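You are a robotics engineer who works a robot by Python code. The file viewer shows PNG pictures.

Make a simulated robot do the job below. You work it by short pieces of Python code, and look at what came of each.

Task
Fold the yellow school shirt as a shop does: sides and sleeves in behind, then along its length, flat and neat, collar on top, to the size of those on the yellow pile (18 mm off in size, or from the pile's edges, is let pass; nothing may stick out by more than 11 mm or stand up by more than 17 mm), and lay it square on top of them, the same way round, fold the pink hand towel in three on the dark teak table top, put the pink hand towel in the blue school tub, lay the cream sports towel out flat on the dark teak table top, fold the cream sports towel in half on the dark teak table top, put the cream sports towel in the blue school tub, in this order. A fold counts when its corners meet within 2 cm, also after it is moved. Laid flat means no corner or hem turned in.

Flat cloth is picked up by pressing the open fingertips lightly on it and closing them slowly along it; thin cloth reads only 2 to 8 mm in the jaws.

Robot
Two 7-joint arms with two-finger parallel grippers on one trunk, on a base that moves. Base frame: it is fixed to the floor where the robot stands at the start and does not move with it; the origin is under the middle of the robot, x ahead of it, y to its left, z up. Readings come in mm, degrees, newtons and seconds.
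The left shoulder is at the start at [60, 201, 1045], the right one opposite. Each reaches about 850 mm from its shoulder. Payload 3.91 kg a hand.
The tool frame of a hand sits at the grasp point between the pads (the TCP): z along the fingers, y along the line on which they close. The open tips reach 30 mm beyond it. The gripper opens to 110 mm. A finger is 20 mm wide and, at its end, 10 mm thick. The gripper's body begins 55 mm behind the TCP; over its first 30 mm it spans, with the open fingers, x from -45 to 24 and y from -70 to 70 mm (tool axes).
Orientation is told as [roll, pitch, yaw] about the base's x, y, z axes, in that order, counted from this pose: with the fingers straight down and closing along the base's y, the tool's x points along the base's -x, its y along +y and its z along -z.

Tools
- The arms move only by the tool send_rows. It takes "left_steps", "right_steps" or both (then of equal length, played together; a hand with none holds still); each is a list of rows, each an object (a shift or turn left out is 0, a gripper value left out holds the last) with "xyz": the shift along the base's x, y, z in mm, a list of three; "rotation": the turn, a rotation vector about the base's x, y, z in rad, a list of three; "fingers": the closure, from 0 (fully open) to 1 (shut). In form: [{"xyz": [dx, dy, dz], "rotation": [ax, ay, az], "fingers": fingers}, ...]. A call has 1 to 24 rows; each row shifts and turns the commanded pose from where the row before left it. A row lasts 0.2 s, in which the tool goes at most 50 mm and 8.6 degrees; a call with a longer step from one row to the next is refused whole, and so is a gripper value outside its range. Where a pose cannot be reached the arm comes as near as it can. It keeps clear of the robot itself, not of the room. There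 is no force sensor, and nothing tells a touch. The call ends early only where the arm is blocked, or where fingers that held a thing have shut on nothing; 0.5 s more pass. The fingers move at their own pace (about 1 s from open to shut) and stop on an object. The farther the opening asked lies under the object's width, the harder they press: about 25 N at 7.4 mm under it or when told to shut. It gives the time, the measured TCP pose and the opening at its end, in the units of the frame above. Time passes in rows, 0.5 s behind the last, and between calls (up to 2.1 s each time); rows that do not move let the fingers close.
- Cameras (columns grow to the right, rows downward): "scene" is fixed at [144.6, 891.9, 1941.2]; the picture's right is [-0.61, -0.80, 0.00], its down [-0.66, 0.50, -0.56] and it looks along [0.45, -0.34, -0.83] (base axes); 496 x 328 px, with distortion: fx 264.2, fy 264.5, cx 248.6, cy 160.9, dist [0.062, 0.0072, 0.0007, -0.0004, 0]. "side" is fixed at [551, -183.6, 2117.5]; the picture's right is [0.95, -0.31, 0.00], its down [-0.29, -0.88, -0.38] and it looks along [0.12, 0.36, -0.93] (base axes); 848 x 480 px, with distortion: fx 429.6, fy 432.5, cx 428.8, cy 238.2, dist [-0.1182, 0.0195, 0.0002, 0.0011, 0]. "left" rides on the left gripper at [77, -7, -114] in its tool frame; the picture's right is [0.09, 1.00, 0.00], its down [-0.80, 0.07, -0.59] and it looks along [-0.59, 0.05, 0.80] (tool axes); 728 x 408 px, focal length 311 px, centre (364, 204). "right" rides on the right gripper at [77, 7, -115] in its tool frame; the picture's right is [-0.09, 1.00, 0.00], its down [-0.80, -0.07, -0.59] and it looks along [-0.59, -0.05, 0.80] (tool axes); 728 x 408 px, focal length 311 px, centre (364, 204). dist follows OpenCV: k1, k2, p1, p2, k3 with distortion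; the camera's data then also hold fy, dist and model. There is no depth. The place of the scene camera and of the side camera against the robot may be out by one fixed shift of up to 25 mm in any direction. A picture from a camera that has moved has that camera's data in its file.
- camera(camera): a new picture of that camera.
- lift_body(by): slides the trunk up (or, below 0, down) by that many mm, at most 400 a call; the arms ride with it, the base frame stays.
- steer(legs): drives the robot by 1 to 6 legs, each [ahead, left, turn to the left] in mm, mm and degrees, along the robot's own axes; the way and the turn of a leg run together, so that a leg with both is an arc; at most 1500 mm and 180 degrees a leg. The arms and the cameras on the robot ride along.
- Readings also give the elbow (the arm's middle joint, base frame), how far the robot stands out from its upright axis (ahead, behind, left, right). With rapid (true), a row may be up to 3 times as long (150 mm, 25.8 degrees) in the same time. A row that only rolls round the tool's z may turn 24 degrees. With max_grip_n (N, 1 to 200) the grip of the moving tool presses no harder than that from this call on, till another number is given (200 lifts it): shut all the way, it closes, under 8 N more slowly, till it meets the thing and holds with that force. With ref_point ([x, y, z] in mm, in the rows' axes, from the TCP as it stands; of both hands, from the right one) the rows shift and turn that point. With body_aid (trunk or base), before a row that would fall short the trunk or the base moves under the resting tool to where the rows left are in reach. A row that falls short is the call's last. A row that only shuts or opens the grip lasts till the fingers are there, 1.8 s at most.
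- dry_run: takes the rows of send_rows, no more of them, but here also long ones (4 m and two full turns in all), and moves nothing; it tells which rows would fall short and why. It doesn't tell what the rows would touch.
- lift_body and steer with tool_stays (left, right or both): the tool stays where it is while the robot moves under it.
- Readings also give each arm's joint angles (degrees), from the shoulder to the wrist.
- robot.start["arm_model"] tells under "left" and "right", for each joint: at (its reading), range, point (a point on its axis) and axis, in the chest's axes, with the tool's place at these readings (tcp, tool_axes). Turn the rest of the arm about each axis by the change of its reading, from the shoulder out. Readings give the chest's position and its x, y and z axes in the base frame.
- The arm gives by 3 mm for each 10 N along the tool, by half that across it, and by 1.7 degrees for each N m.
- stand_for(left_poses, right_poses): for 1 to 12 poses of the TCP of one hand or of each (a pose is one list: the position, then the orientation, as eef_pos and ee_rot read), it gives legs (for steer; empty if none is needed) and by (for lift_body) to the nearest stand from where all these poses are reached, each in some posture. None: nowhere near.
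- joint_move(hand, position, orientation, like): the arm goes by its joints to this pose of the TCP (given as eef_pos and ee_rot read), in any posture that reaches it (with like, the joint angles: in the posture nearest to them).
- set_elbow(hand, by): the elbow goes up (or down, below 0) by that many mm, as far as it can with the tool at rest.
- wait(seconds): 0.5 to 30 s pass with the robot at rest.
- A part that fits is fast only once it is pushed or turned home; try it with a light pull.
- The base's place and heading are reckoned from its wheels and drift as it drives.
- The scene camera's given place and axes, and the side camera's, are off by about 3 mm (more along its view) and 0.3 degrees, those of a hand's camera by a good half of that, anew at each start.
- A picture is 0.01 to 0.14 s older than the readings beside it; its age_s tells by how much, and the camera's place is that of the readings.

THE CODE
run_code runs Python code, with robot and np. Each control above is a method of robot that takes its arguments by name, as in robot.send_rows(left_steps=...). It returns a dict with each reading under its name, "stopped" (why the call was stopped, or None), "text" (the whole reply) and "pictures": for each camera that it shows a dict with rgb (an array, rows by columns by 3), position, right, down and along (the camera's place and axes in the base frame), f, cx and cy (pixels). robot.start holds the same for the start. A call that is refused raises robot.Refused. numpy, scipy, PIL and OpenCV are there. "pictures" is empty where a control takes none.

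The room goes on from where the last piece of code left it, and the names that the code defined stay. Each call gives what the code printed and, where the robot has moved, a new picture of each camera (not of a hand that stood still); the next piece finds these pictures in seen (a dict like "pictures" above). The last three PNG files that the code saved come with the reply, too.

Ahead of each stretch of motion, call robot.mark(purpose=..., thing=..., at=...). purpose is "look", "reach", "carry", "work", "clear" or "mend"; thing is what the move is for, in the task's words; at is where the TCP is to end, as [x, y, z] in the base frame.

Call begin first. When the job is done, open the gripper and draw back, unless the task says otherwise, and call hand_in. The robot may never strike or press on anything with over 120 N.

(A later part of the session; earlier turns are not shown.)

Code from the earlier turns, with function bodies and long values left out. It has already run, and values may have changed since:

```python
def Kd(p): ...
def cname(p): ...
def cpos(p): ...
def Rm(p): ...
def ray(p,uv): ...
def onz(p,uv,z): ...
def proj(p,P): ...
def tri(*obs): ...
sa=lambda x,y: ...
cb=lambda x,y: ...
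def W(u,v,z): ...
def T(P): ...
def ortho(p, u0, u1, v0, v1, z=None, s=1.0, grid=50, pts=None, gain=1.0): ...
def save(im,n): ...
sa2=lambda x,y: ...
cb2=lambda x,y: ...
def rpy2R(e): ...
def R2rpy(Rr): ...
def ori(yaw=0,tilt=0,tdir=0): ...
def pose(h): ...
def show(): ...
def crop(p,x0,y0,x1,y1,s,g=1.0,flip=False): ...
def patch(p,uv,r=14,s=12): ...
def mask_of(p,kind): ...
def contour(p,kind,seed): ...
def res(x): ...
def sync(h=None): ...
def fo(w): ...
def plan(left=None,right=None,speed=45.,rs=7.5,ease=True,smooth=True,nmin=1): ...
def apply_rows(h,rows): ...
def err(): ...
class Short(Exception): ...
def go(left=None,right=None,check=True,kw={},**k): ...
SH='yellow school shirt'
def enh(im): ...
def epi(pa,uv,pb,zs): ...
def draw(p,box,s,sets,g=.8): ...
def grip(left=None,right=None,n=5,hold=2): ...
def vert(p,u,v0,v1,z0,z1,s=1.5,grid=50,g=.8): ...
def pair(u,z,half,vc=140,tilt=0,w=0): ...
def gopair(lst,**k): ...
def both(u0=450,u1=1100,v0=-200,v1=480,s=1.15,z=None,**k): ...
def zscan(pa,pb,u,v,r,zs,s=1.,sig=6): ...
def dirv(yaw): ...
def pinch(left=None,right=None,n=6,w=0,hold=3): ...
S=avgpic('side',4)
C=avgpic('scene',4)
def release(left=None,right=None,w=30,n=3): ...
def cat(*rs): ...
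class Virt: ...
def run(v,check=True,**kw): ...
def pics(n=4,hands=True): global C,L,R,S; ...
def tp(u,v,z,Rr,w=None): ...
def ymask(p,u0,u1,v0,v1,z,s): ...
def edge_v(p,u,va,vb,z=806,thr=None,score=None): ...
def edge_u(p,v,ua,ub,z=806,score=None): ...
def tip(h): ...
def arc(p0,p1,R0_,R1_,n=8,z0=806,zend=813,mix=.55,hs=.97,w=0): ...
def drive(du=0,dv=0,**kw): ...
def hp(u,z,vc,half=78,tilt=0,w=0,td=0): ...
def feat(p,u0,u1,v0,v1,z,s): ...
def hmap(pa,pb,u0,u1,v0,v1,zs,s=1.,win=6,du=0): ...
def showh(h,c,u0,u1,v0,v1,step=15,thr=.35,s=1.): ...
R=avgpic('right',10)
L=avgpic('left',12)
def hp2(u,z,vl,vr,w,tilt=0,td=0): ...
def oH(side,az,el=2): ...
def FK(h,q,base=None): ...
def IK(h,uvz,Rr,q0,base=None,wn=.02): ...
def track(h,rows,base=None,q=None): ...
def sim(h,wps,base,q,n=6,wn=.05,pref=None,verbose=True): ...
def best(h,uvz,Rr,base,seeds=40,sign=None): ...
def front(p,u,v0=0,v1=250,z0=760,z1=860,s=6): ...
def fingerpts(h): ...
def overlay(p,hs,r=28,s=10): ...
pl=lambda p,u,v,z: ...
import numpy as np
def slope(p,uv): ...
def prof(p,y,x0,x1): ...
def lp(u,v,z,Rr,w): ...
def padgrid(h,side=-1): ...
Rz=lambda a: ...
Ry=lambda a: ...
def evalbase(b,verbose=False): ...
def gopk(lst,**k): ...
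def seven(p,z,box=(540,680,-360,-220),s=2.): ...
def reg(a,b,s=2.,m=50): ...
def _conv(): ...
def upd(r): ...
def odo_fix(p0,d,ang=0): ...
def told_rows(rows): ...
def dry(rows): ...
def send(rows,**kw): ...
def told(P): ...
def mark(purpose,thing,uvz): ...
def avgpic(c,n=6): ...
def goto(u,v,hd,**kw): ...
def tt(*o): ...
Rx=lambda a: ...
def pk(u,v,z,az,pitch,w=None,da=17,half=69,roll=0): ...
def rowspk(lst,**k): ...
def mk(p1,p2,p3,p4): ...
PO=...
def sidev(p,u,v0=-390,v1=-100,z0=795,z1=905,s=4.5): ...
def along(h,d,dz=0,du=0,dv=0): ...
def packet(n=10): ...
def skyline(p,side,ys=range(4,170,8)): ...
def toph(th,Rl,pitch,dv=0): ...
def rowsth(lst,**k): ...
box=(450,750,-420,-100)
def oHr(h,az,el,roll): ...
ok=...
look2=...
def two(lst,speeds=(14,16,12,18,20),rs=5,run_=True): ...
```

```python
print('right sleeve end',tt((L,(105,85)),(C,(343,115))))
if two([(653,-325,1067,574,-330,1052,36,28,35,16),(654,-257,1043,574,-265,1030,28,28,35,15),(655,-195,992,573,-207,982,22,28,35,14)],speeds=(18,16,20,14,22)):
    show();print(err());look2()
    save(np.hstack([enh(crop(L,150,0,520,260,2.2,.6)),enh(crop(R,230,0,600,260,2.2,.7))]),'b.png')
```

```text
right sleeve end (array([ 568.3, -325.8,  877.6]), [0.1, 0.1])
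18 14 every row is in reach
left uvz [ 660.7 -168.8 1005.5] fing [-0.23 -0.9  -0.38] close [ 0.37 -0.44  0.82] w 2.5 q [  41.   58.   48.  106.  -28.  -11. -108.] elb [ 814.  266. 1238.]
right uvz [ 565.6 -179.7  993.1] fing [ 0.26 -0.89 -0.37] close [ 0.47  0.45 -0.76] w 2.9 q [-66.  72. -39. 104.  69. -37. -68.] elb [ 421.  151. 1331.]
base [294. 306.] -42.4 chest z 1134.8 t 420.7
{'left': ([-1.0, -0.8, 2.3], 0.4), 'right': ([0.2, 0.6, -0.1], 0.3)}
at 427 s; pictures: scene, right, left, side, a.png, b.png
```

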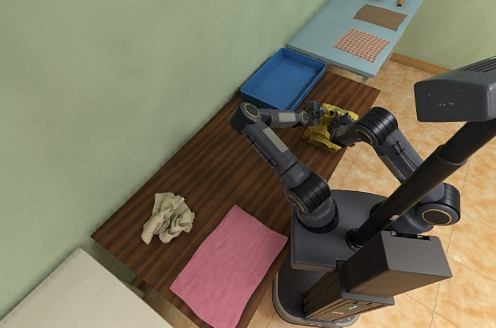

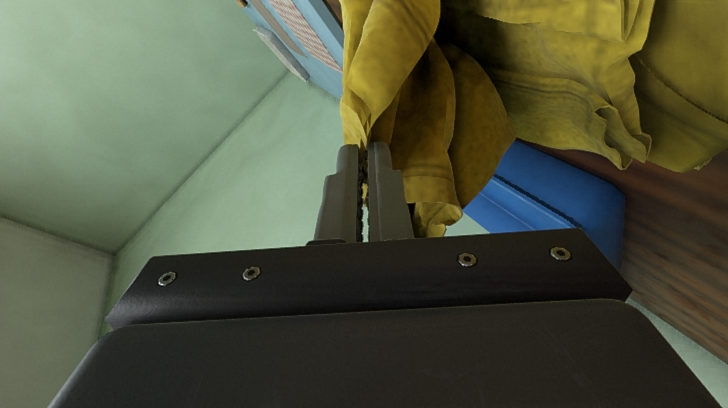

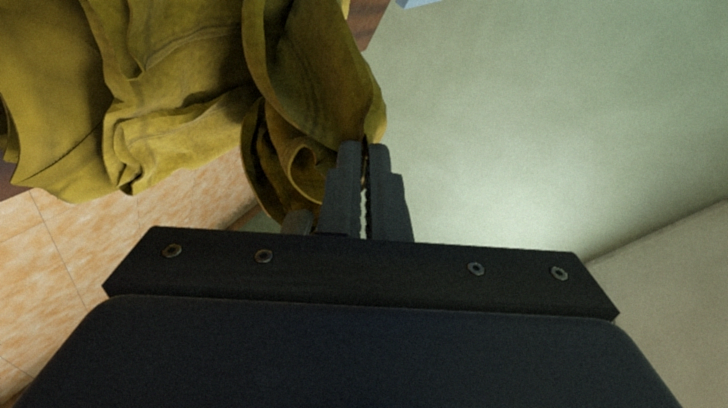

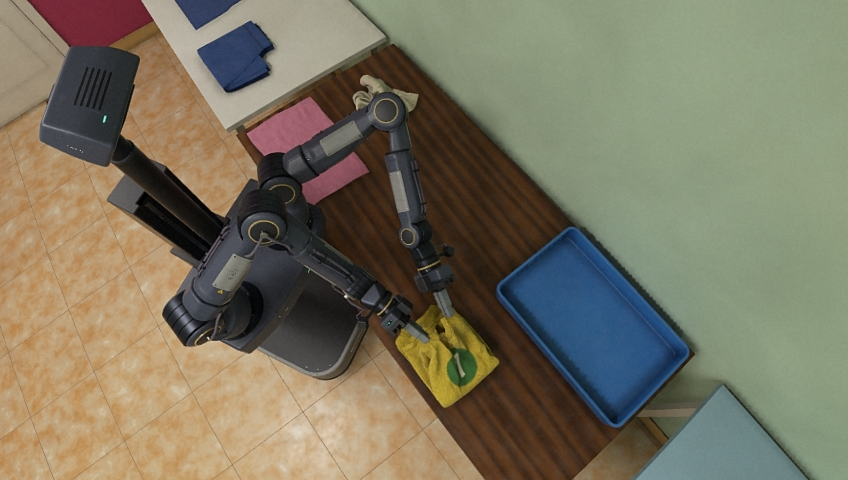

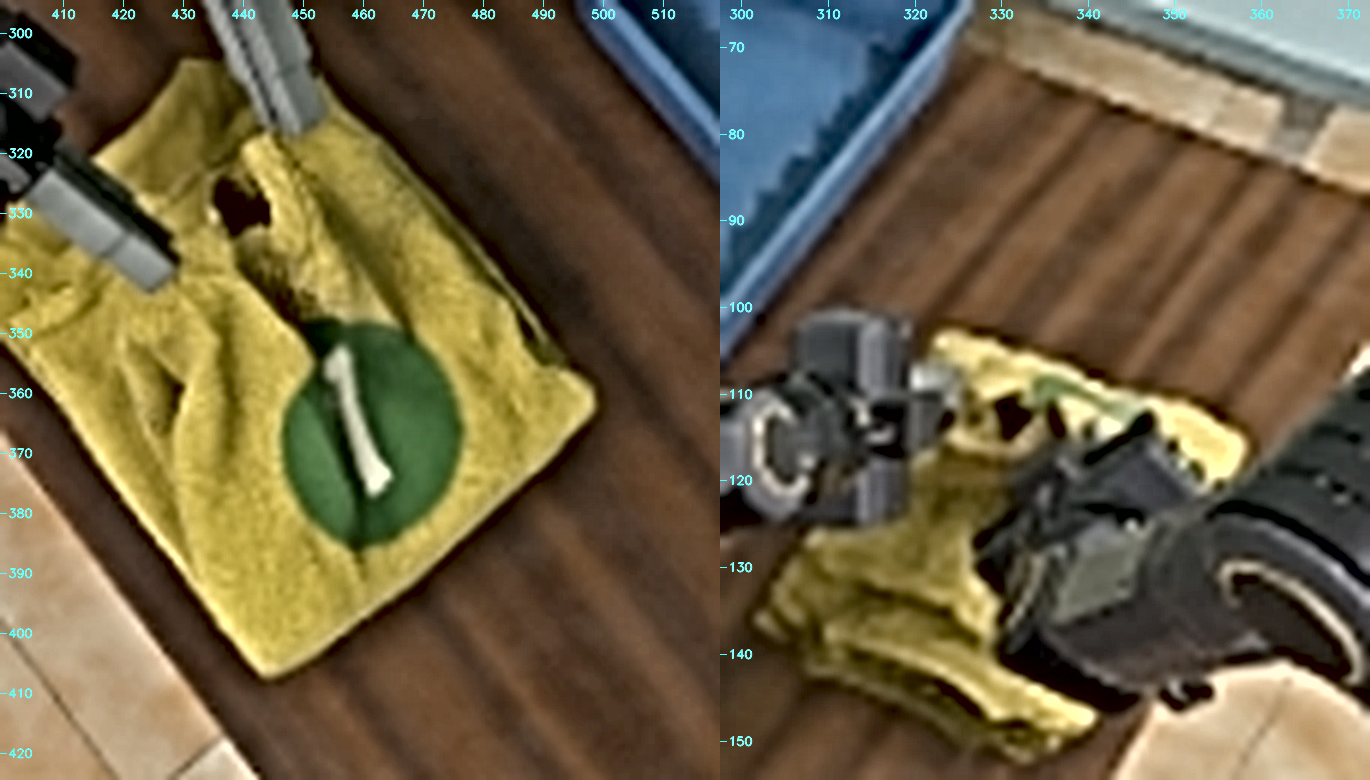

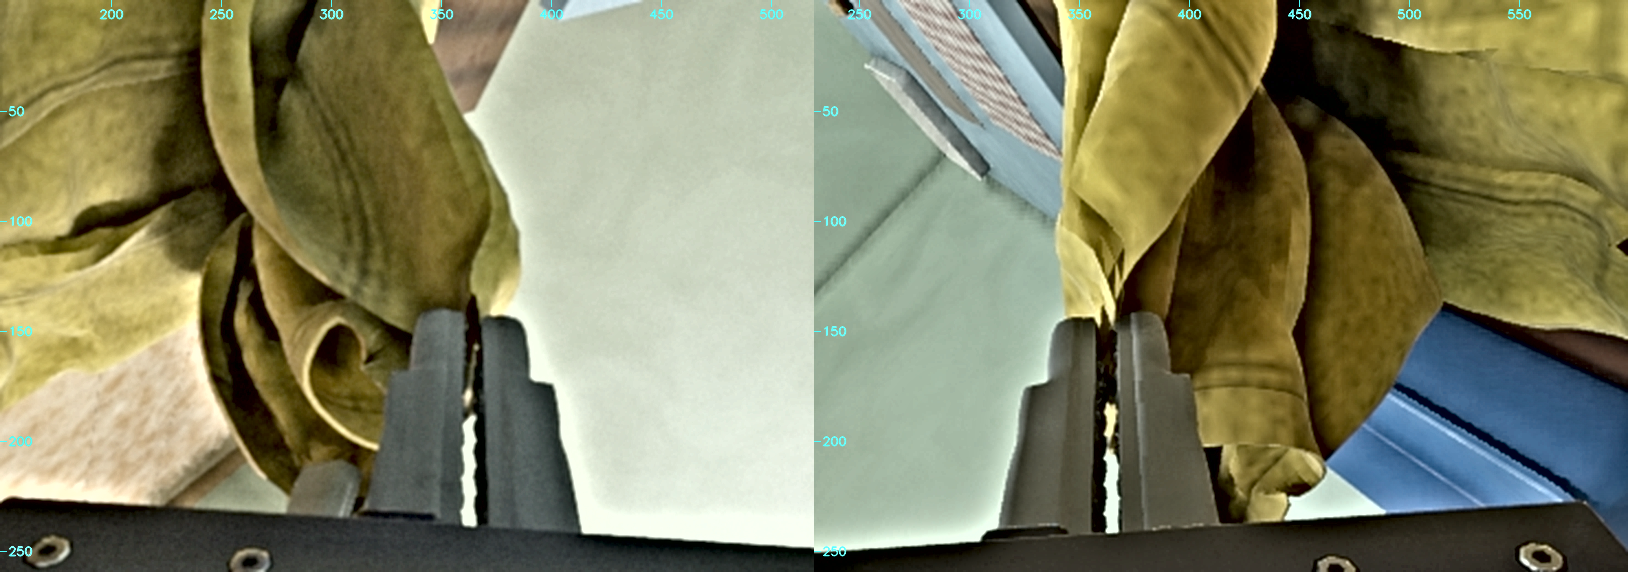

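```python
if two([(656,-158,945,572,-172,938,18,28,35,14),(668,-140,905,557,-155,902,14,16,20,12),(680,-130,872,542,-145,872,11,0,0,10)],speeds=(12,14,10,16),rs=4.5):
    show();print(err());packet(12)
    print([a[1][1::2] for a in skyline(L,'left')]);print([a[1][1::2] for a in skyline(R,'right')])
```

```text
12 15 every row is in reach
left uvz [ 684.  -101.3  879.2] fing [-0.17 -0.97 -0.19] close [-0.04 -0.19  0.98] w 2.3 q [  62.   84.   47.  106.  -70.  -22. -127.] elb [ 832.  346. 1068.]
right uvz [ 536.2 -115.2  877.6] fing [ 0.21 -0.96 -0.19] close [-0.04  0.18 -0.98] w 2.9 q [-72.  98. -32. 101.  82. -54. -88.] elb [ 472.  214. 1200.]
base [294. 306.] -42.4 chest z 1134.9 t 430.2
{'left': ([-1.1, -0.4, 1.5], 0.1), 'right': ([0.3, 1.0, -0.1], 0.2)}
      -110 -122 -134 -146 -158 -170 -182 -194 -206 -218 -230 -242 -254 -266 -278 -290 -302 -314 -326 -338 -350 -362
 715     .    .    .    .    .    .    .    .    .    .    .    .    .    .    .    .    .    .    .    .   42    .
 703     .    .    .   58   42   42   66   54   46   58   58   90   78   42   66   42   68   62   72   82   76   76
 691     .    .   60   82   92   64   64   58   72  110   60   88   66   52   48   62   42   52   78   84   72   76
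 679     .    .   76   76  110  104   76   78   68  110   80   86   84   84  110  110   84   82   88   88   74   76
 667    48   46   48   72   74   92   76   78   78   80   64   82   78   78   82   84   82   80   86    .   72   76
 655    70   72   70   72   76   80   84   62   84   84   78   78   80   80   86   76   84   84   84    .   70   74
 643     .  108   74   74   76   78    .   86   84   82   80   78   82   82   84   74   82   86   88    .   68   72
 631    78   82  110   98   76   78   86   86   82   80   82   80   84   84   86    .   80   78   82    .   68   70
 619    74   72   72   54   76   74   82   60   78   78   84   78   80   80   80   78   76   78   78    .   64   68
 607     .    .   92   72   74   50    .   76   72   74    .   70   72   72   76   76   74   74   76  106   64   64
 595     .    .   90   94   96   74   74   78   70   72  104   70   72   70   66   70   74   76   78   84    .   64
 583     .    .   42   68   70   72   74   92   70   72  104   72   74   74   68   64   64   78   80  108   64   66
 571     .    .   64   66   68   72   62   72   72   74   78   82   82   84   82   74   82   82   82   94   66   68
 559     .    .   66   68   68   66   72   66   72   74   78   82   86   86   82   88   86   88   84   74   68   70
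 547     .    .    .   72   72   66   74   80   74   84   82   86   86   86   80   88  100   98   86   78   70   74
 535     .    .    .   74   76   78   80    .   88    .    .   90   88   98    .   94   76   90   68    .   72   76
 523     .    .    .  108   74   78   94   84   88   88   88   92   88   46   86    .   92   88    .    .   72   76
 511     .    .    .   86    .    .    .   90   72   82   84   80   78   54   54   78   76   80   76   72   68   74
 499     .  104    .   84  110  110  102   82   56   54   62   52   52   42   42   70   70   66   80   84   72   70
[[87, 84], [88, 86], [89, 87], [89, 87], [89, 88], [90, 88], [90, 89], [90, 89], [90, 89], [90, 89], [90, 90], [90, 89], [89, 88], [88, 87], [88, 85], [88, 87], [89, 88], [91, 91], [94, 95], [96, 98], [97, 99]]
[[91, 91], [86, 84], [88, 86], [88, 87], [86, 84], [91, 91], [92, 94], [93, 95], [93, 95], [93, 95], [92, 94], [92, 93], [90, 90], [89, 88], [88, 86], [89, 88], [88, 88], [89, 89], [89, 88], [87, 86], [85, 82]]
at 452 s; pictures: scene, right, left, side, a.png, b.png
```

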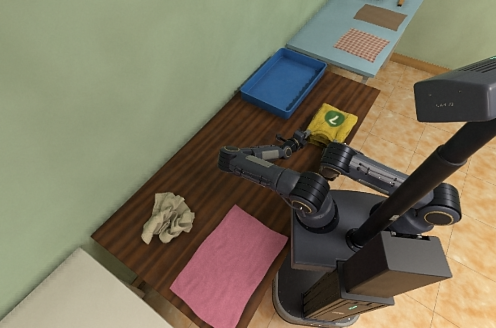

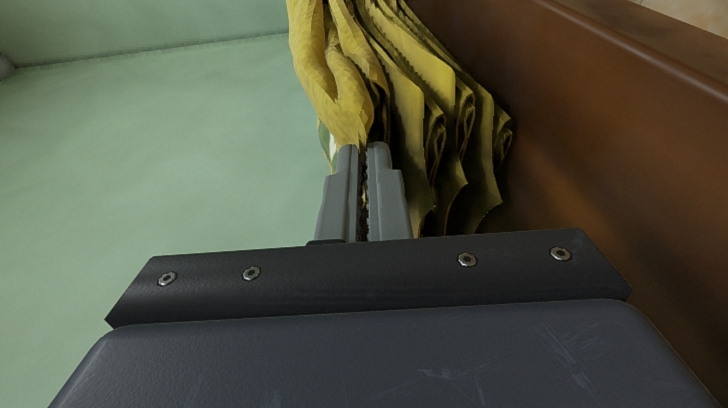

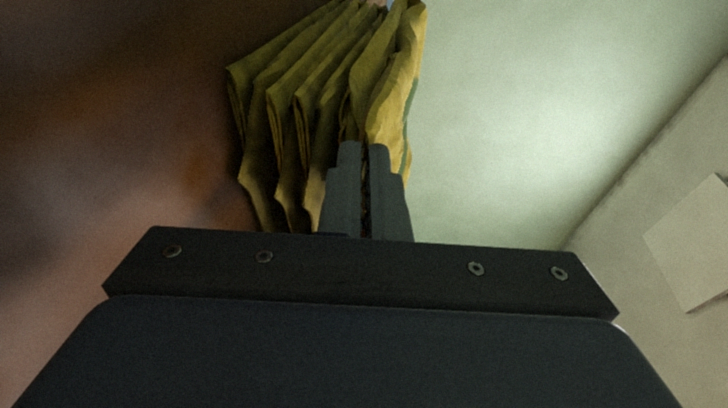

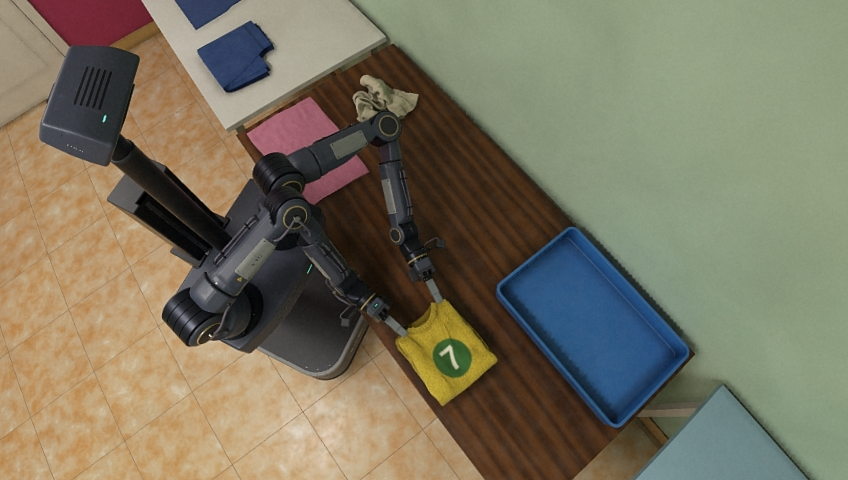

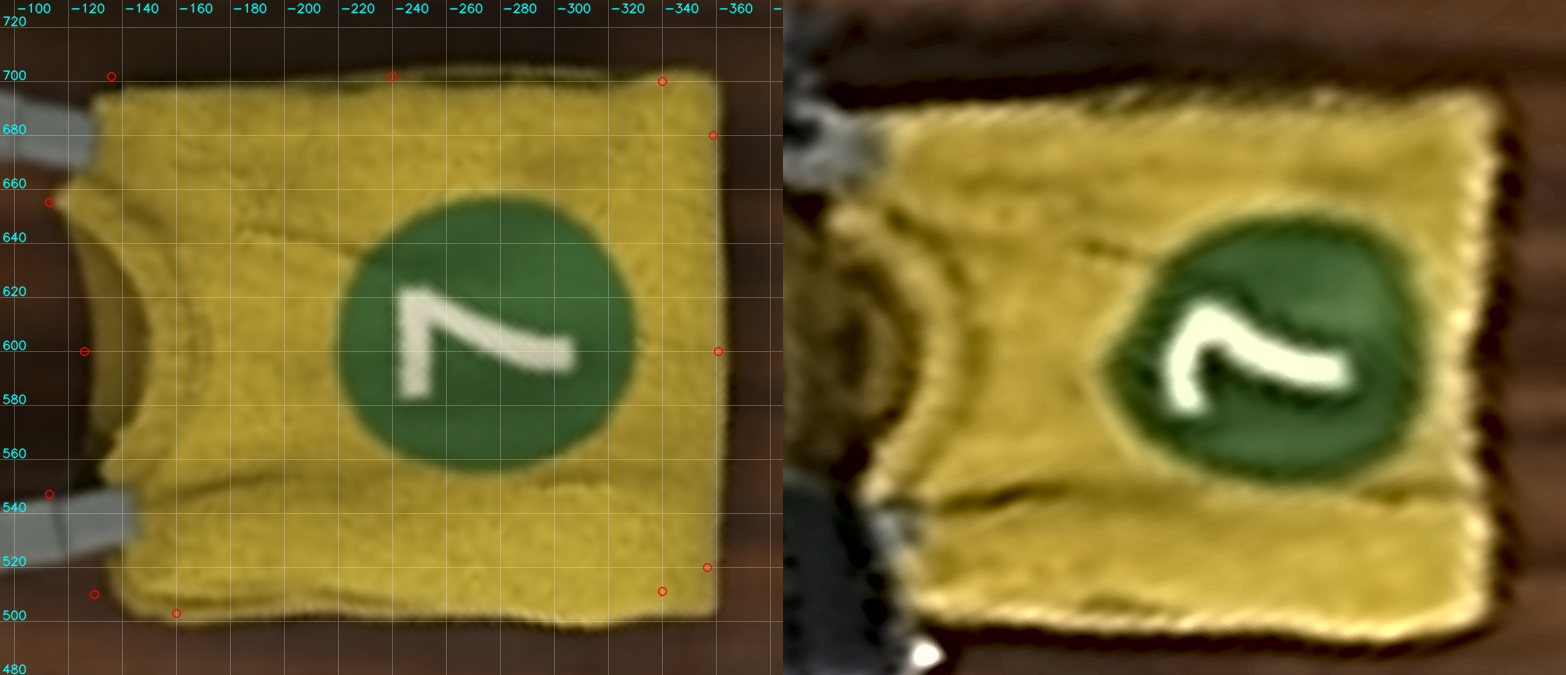

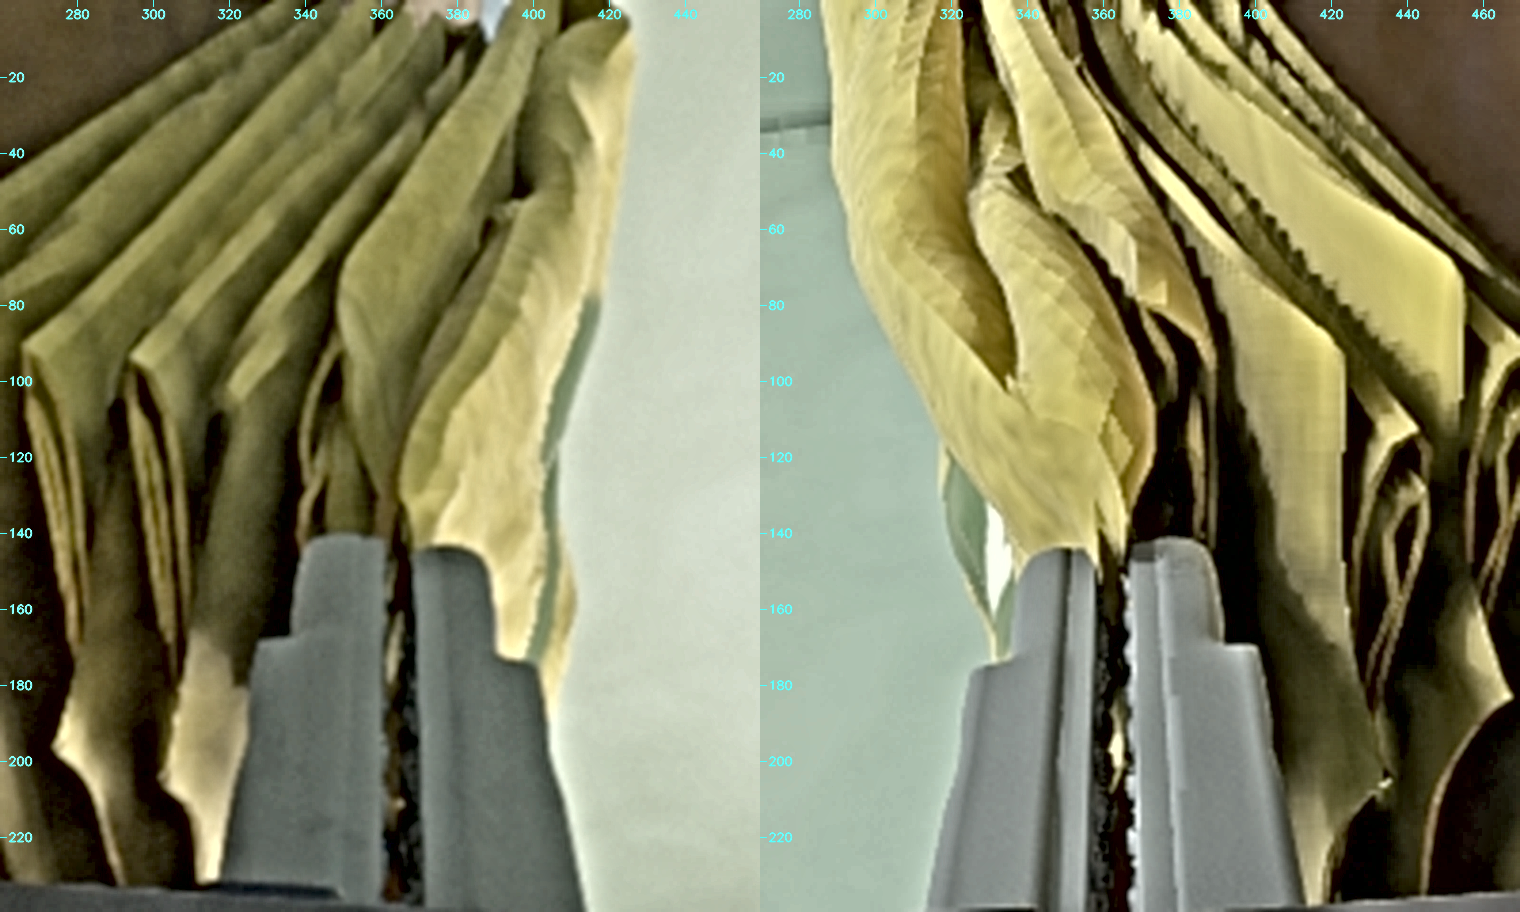

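```python
def tworows(lst,sp,rs=5):
    Lw=[tp(a[0],a[1],a[2],oHr('left',-90-a[9],a[6],a[7]),0) for a in lst]
    Rw=[tp(a[3],a[4],a[5],oHr('right',-90+a[9]+2,a[6],a[8]),0) for a in lst]
    return plan(left=Lw,right=Rw,speed=sp,rs=rs)
UP=[(668,-150,935,560,-165,930,16,15,20,13),(672,-215,1020,592,-225,1008,26,25,35,15),(692,-310,1085,614,-318,1068,36,28,35,16),(697,-386,1093,620,-394,1078,42,28,35,16)]
DN=[(692,-365,1088,618,-360,1050,40,28,35,17),(672,-330,1085,606,-290,1030,34,28,35,18),(660,-270,1050,596,-235,1000,28,28,35,19),(657,-200,1000,590,-190,960,22,28,35,19),(658,-160,950,585,-168,925,18,28,35,17),(668,-140,905,562,-152,898,14,16,20,13),(679,-132,872,541,-144,872,11,0,0,10)]
for sp in(24,22,26,20):
    rows=tworows(UP,sp);print(sp,len(rows['left']),dry(rows)['text'][:160])
with Virt() as v:
    v.add(tworows(UP,60,12));v.add(tworows(DN,45,10));print(len(v.rows['left']),dry(v.rows)['text'][:300])
```

```text
24 19 every row is in reach
22 20 every row is in reach
26 18 every row is in reach
20 21 every row is in reach
23 every row is in reach
at 456 s; pictures: scene, side
```

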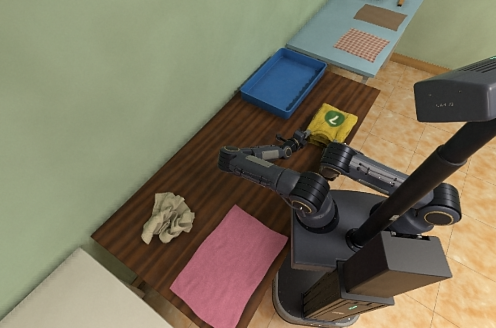

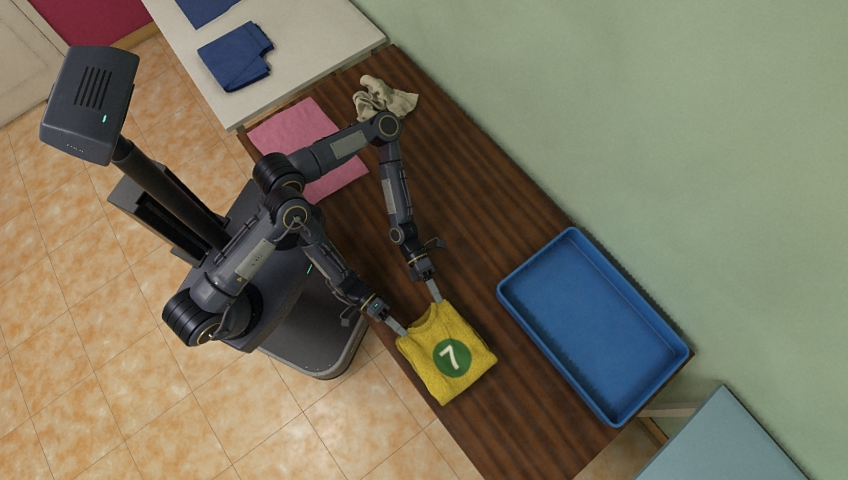

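```python
mark('mend',SH,(612,-373,1098))
if two(UP,speeds=(24,22,26)):
    show();print(err());look2()
```

```text
24 19 every row is in reach
left uvz [ 702.5 -365.6 1114.5] fing [-0.2  -0.72 -0.67] close [ 0.29 -0.69  0.66] w 2.3 q [  1.  68.  34.  34. -25.  47. -97.] elb [ 690.   93. 1256.]
right uvz [ 613.1 -373.1 1098.8] fing [ 0.24 -0.71 -0.67] close [ 0.38  0.7  -0.61] w 2.7 q [ -26.   60.  -10.   56.  124.  -37. -172.] elb [ 326.  -47. 1337.]
base [294. 306.] -42.4 chest z 1135.0 t 461.5
{'left': ([-0.7, -1.0, 1.4], 0.3), 'right': ([0.0, -0.3, 0.7], 0.5)}
at 472 s; pictures: scene, right, left, side, a.png, b.png
```

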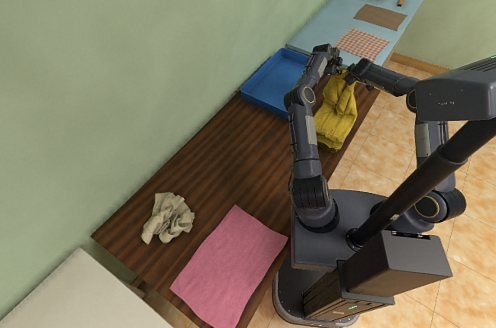

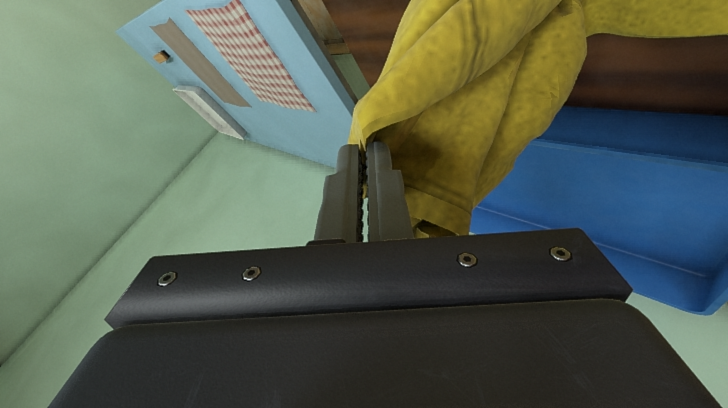

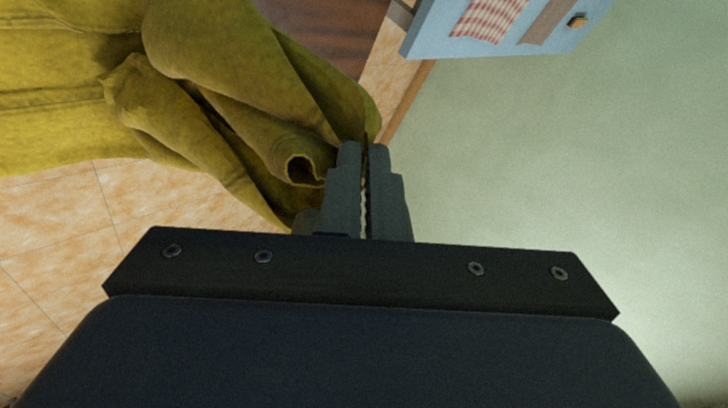

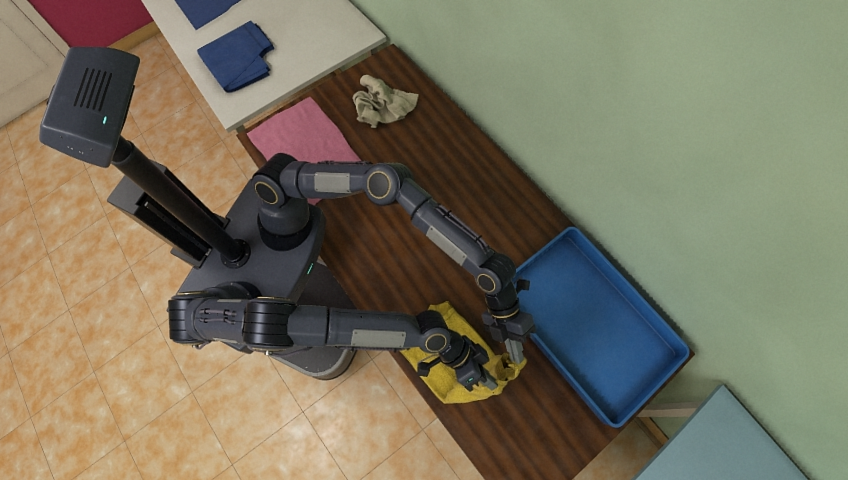

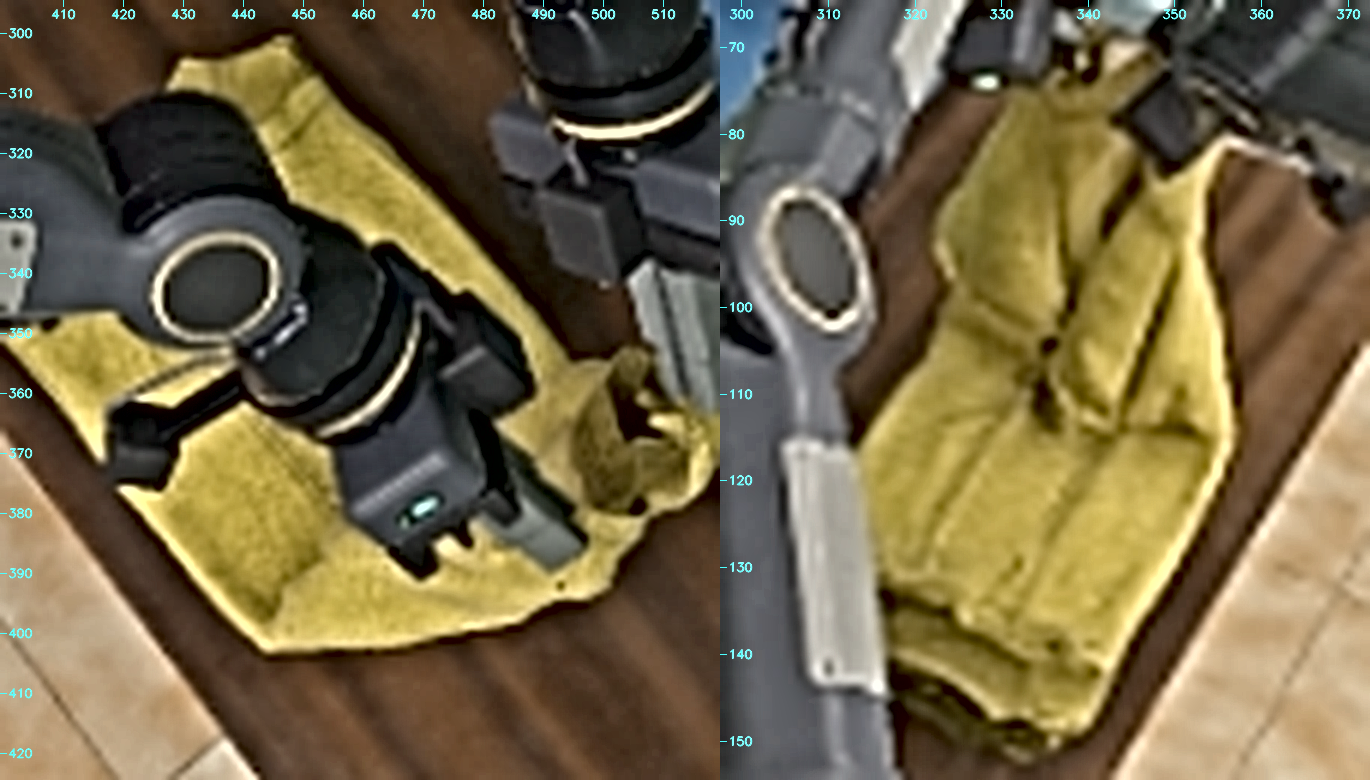

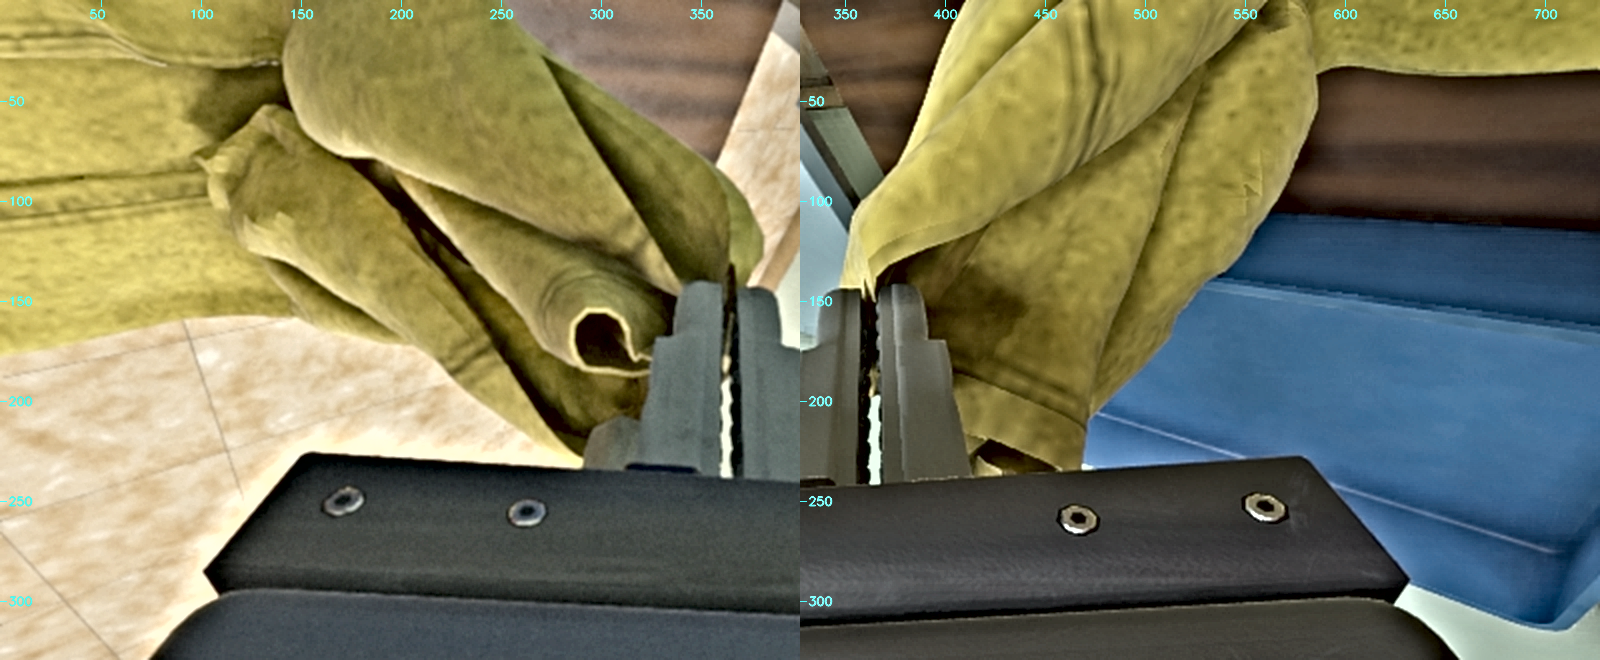

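```python
show()
print('right sleeve end',tt((L,(100,77)),(C,(340,113))),tt((L,(135,53)),(C,(336,107))))
mark('mend',SH,(580,-165,970))
if two(DN[:4],speeds=(18,16,20,14,22)):
    show();print(err());look2()
    save(np.hstack([enh(crop(L,130,0,500,260,2.2,.6)),enh(crop(R,260,0,630,260,2.2,.7))]),'b.png')
```

```text
left uvz [ 702.5 -365.6 1114.5] fing [-0.2  -0.72 -0.67] close [ 0.29 -0.69  0.66] w 2.3 q [  1.  68.  34.  34. -25.  47. -97.] elb [ 690.   93. 1256.]
right uvz [ 613.1 -373.1 1098.8] fing [ 0.24 -0.71 -0.67] close [ 0.38  0.7  -0.61] w 2.7 q [ -26.   60.  -10.   56.  124.  -37. -172.] elb [ 326.  -47. 1337.]
base [294. 306.] -42.4 chest z 1135.0 t 461.5
right sleeve end (array([ 592. , -330.6,  871.2]), [6.6, 6.6]) (array([ 623.9, -352.2,  883.5]), [2.8, 2.8])
18 17 every row is in reach
left uvz [ 665.3 -174.3 1013.6] fing [-0.3  -0.88 -0.38] close [ 0.33 -0.47  0.82] w 2.3 q [  45.   62.   55.  102.  -29.   -1. -113.] elb [ 822.  277. 1214.]
right uvz [ 579.8 -163.4  971.5] fing [ 0.34 -0.86 -0.37] close [ 0.43  0.49 -0.76] w 2.7 q [-64.  74. -36. 104.  61. -39. -63.] elb [ 429.  146. 1321.]
base [294. 306.] -42.4 chest z 1134.7 t 477.2
{'left': ([-0.8, -0.6, 2.4], 0.2), 'right': ([-0.2, 0.6, 0.3], 0.2)}
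at 477 s; pictures: scene, right, left, side, a.png, b.png
```

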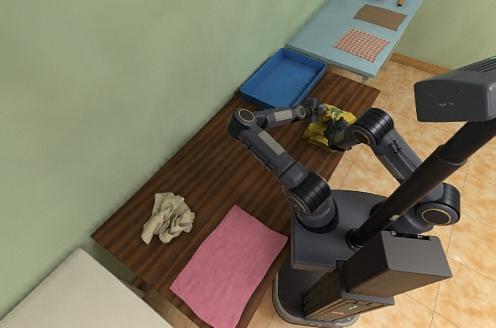

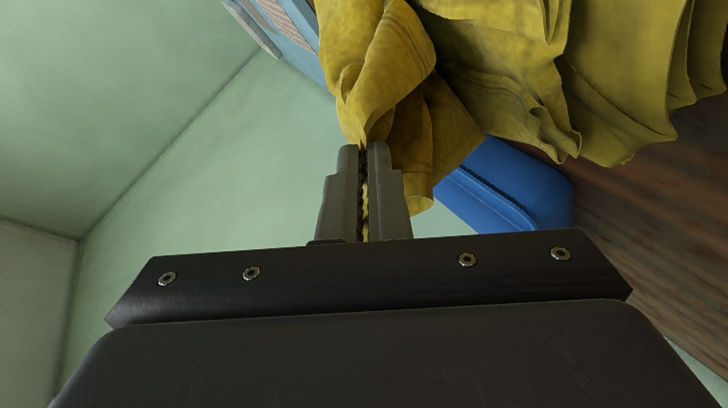

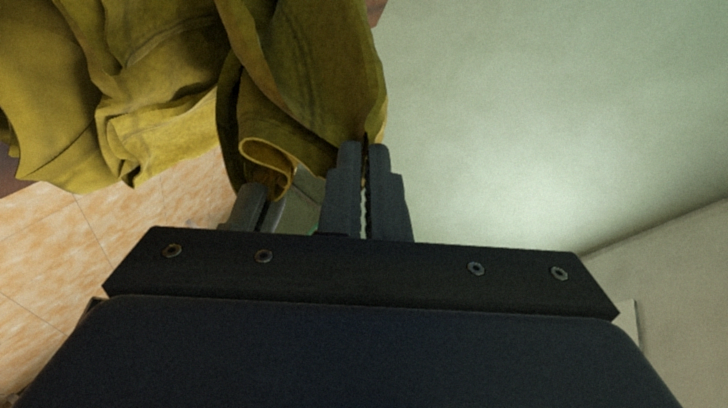

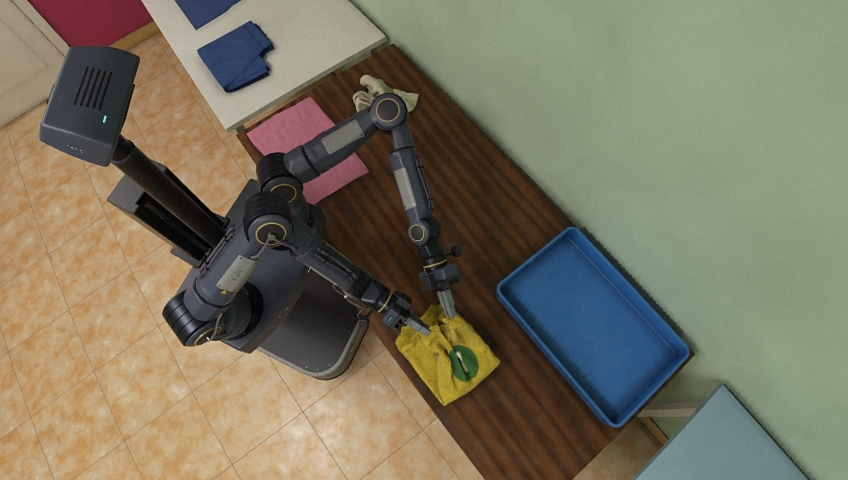

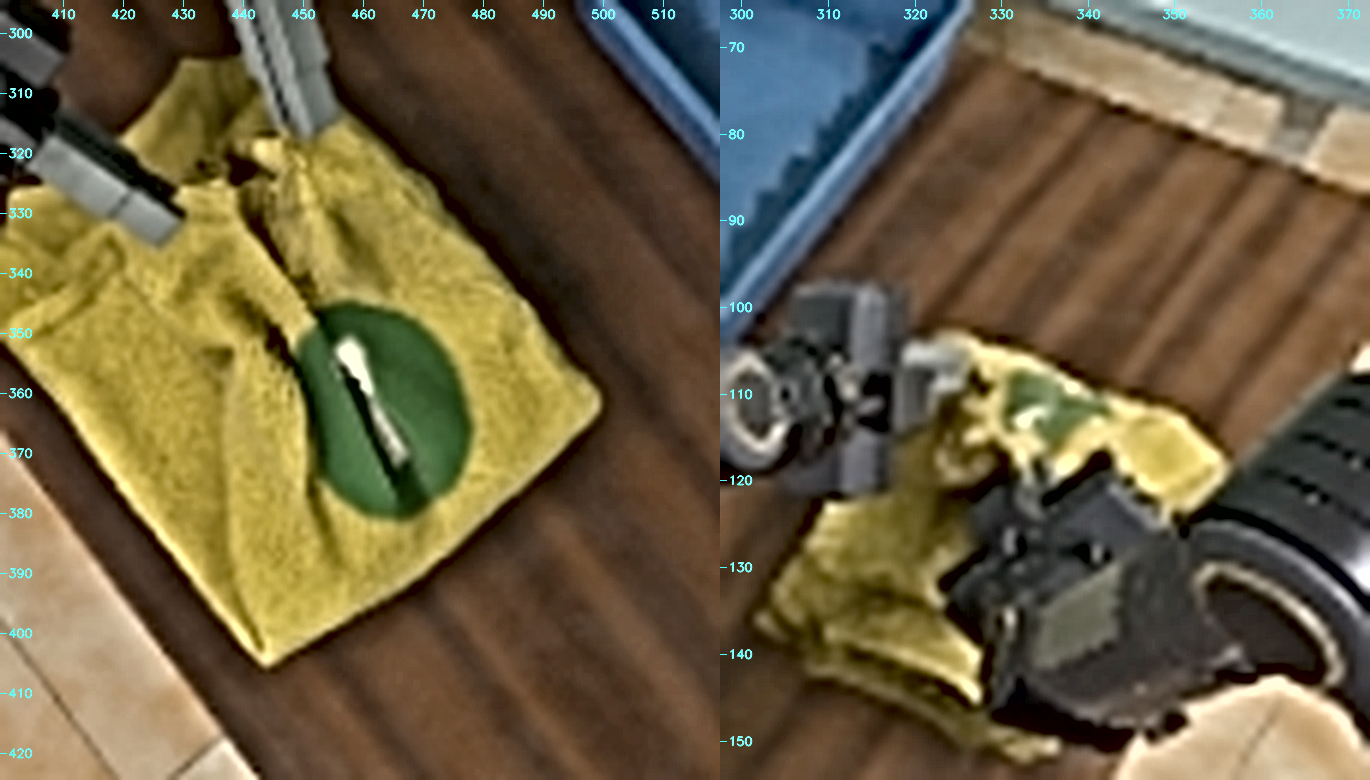

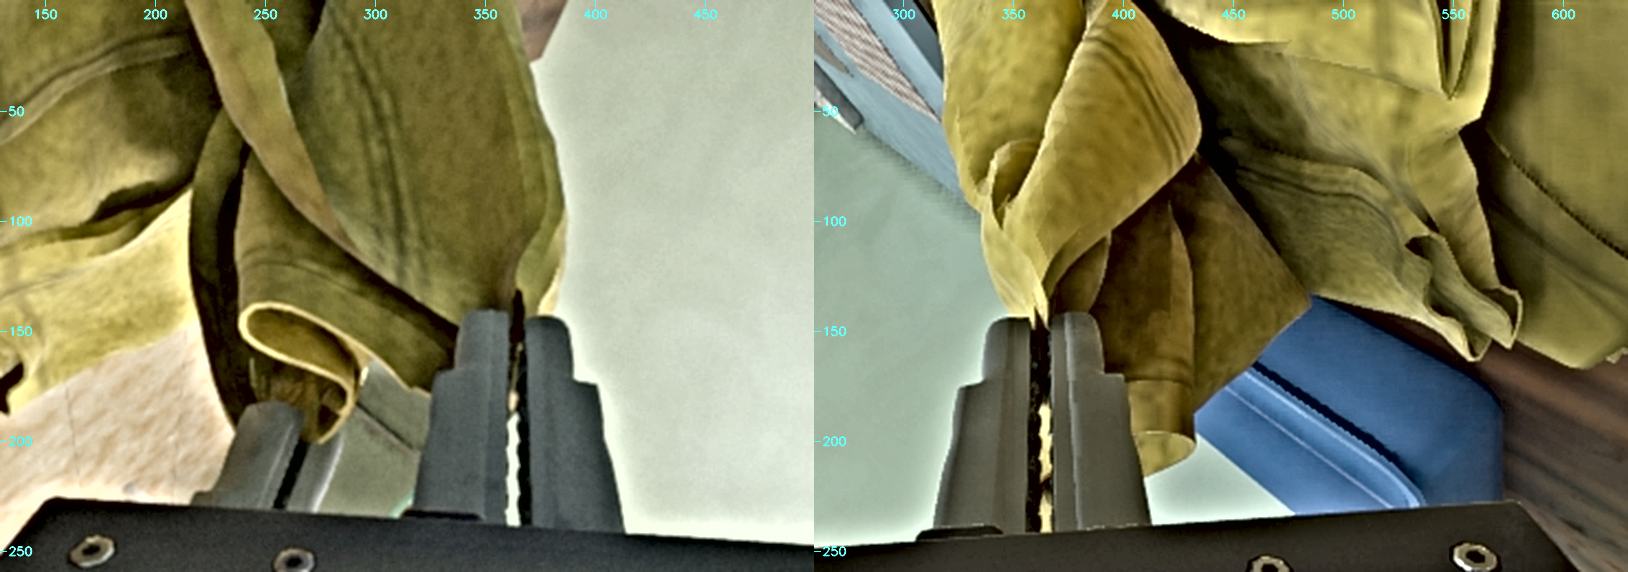

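```python
mark('mend',SH,(535,-115,877))
if two([(650,-170,958,580,-165,922,18,28,33,18),(652,-148,920,560,-152,896,15,22,20,15),(668,-138,892,545,-146,878,12,10,6,12),(679,-132,872,539,-144,872,11,0,0,10)],speeds=(12,14,10,16),rs=4.5):
    show();print(err());packet(12)
    print([a[1][1::2] for a in skyline(L,'left')]);print([a[1][1::2] for a in skyline(R,'right')])
```

```text
12 15 every row is in reach
left uvz [ 683.  -104.6  879.1] fing [-0.17 -0.97 -0.19] close [-0.03 -0.19  0.98] w 2.3 q [  68.   90.   54.  106.  -65.  -13. -139.] elb [ 820.  369. 1025.]
right uvz [ 533.1 -114.4  878. ] fing [ 0.21 -0.96 -0.19] close [-0.03  0.19 -0.98] w 2.7 q [-72.  98. -31. 102.  81. -55. -87.] elb [ 473.  210. 1202.]
base [294. 306.] -42.4 chest z 1134.3 t 481.3
{'left': ([-1.1, -1.6, 1.4], 0.3), 'right': ([0.2, 0.8, 0.3], 0.5)}
      -110 -122 -134 -146 -158 -170 -182 -194 -206 -218 -230 -242 -254 -266 -278 -290 -302 -314 -326 -338 -350 -362
 715     .    .    .    .    .    .    .    .    .    .    .    .    .    .    .   42    .    .   42   42   42    .
 703     .    .    .   58   56   56   48   48   46   56   52   90   80   80   78   42   72   72   42   80   74   76
 691     .    .    .   68   76   56   44   42   72  108   78   76   76   82   80   76   74   74   88   78   72   74
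 679     .    .    .   82   78  102   78   88  110  110  102   94  110  110  110   76   76   84   76    .   72   74
 667    42   44   44   72   76   76   80   84    .   84   54    .   70   72   74   78   82   86    .    .   72   76
 655    42   44   70   70   74   88   82   84   86   82   74   72   72   84   76   72   84   86    .    .   70   74
 643     .  108   66   72   74   78   78   84   86   80   74   74   74   84   76   76   82   88   88    .   70   74
 631    76   60   62   98   76   80    .   86   64   74   76   76   78   82   86   84   84   84   84    .   70   72
 619    76   74   56   98   98   78   84   86    .   74   72   72   78   80   86   86   80   80   78   78   70   72
 607     .    .   74   54   98   52   78   74   70   72   70   72   74   76   80   82   80   82   76  110   68   70
 595     .    .   74   72   74   50   76   70   70   72   72   76   42   78   76   80   82   84  110    .   68   70
 583     .    .   88   70   72   74   72   72   72   74   86   80   84   84   80   74   82   86   88    .    .   72
 571     .    .   86   90   70   70   72   68   76   82   86   92   92   98   90   88   88   90   90    .   70   74
 559     .    .   66   90   44   72   74   70   66   82   86   88   92  102   98   96   94   94   86   78   74   76
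 547     .    .   66    .   72   74   76   84   84   84    .   94   94   94   80   98   96   88   86   68   74   78
 535     .    .    .   68    .   78   80   88   88   78   68   72   80   84   92   92   92   76   84    .   72   74
 523     .    .    .    .    .   68   54   68   78   76   80   76   86   80   60   64   66   70   74    .   64   72
 511     .    .    .   84    .    .    .   86   56   56   72   80   66   54   42   60   50   66   68   58   56   62
 499     .    .    .   92  110  110  102   74   56   52   48   68   68   54  104  106   94   78   64   84    .   62
[[87, 85], [88, 86], [88, 87], [89, 87], [89, 88], [89, 88], [90, 89], [90, 89], [91, 91], [92, 92], [91, 91], [91, 91], [90, 90], [90, 90], [91, 91], [92, 93], [93, 94], [94, 95], [95, 97], [96, 98], [98, 101]]
[[84, 81], [85, 83], [86, 84], [87, 85], [81, 76], [92, 93], [94, 97], [96, 100], [97, 101], [97, 102], [95, 97], [100, 106], [99, 104], [97, 101], [92, 93], [89, 89], [90, 90], [90, 90], [90, 90], [88, 87], [86, 84]]
at 490 s; pictures: scene, right, left, side, a.png, b.png
```

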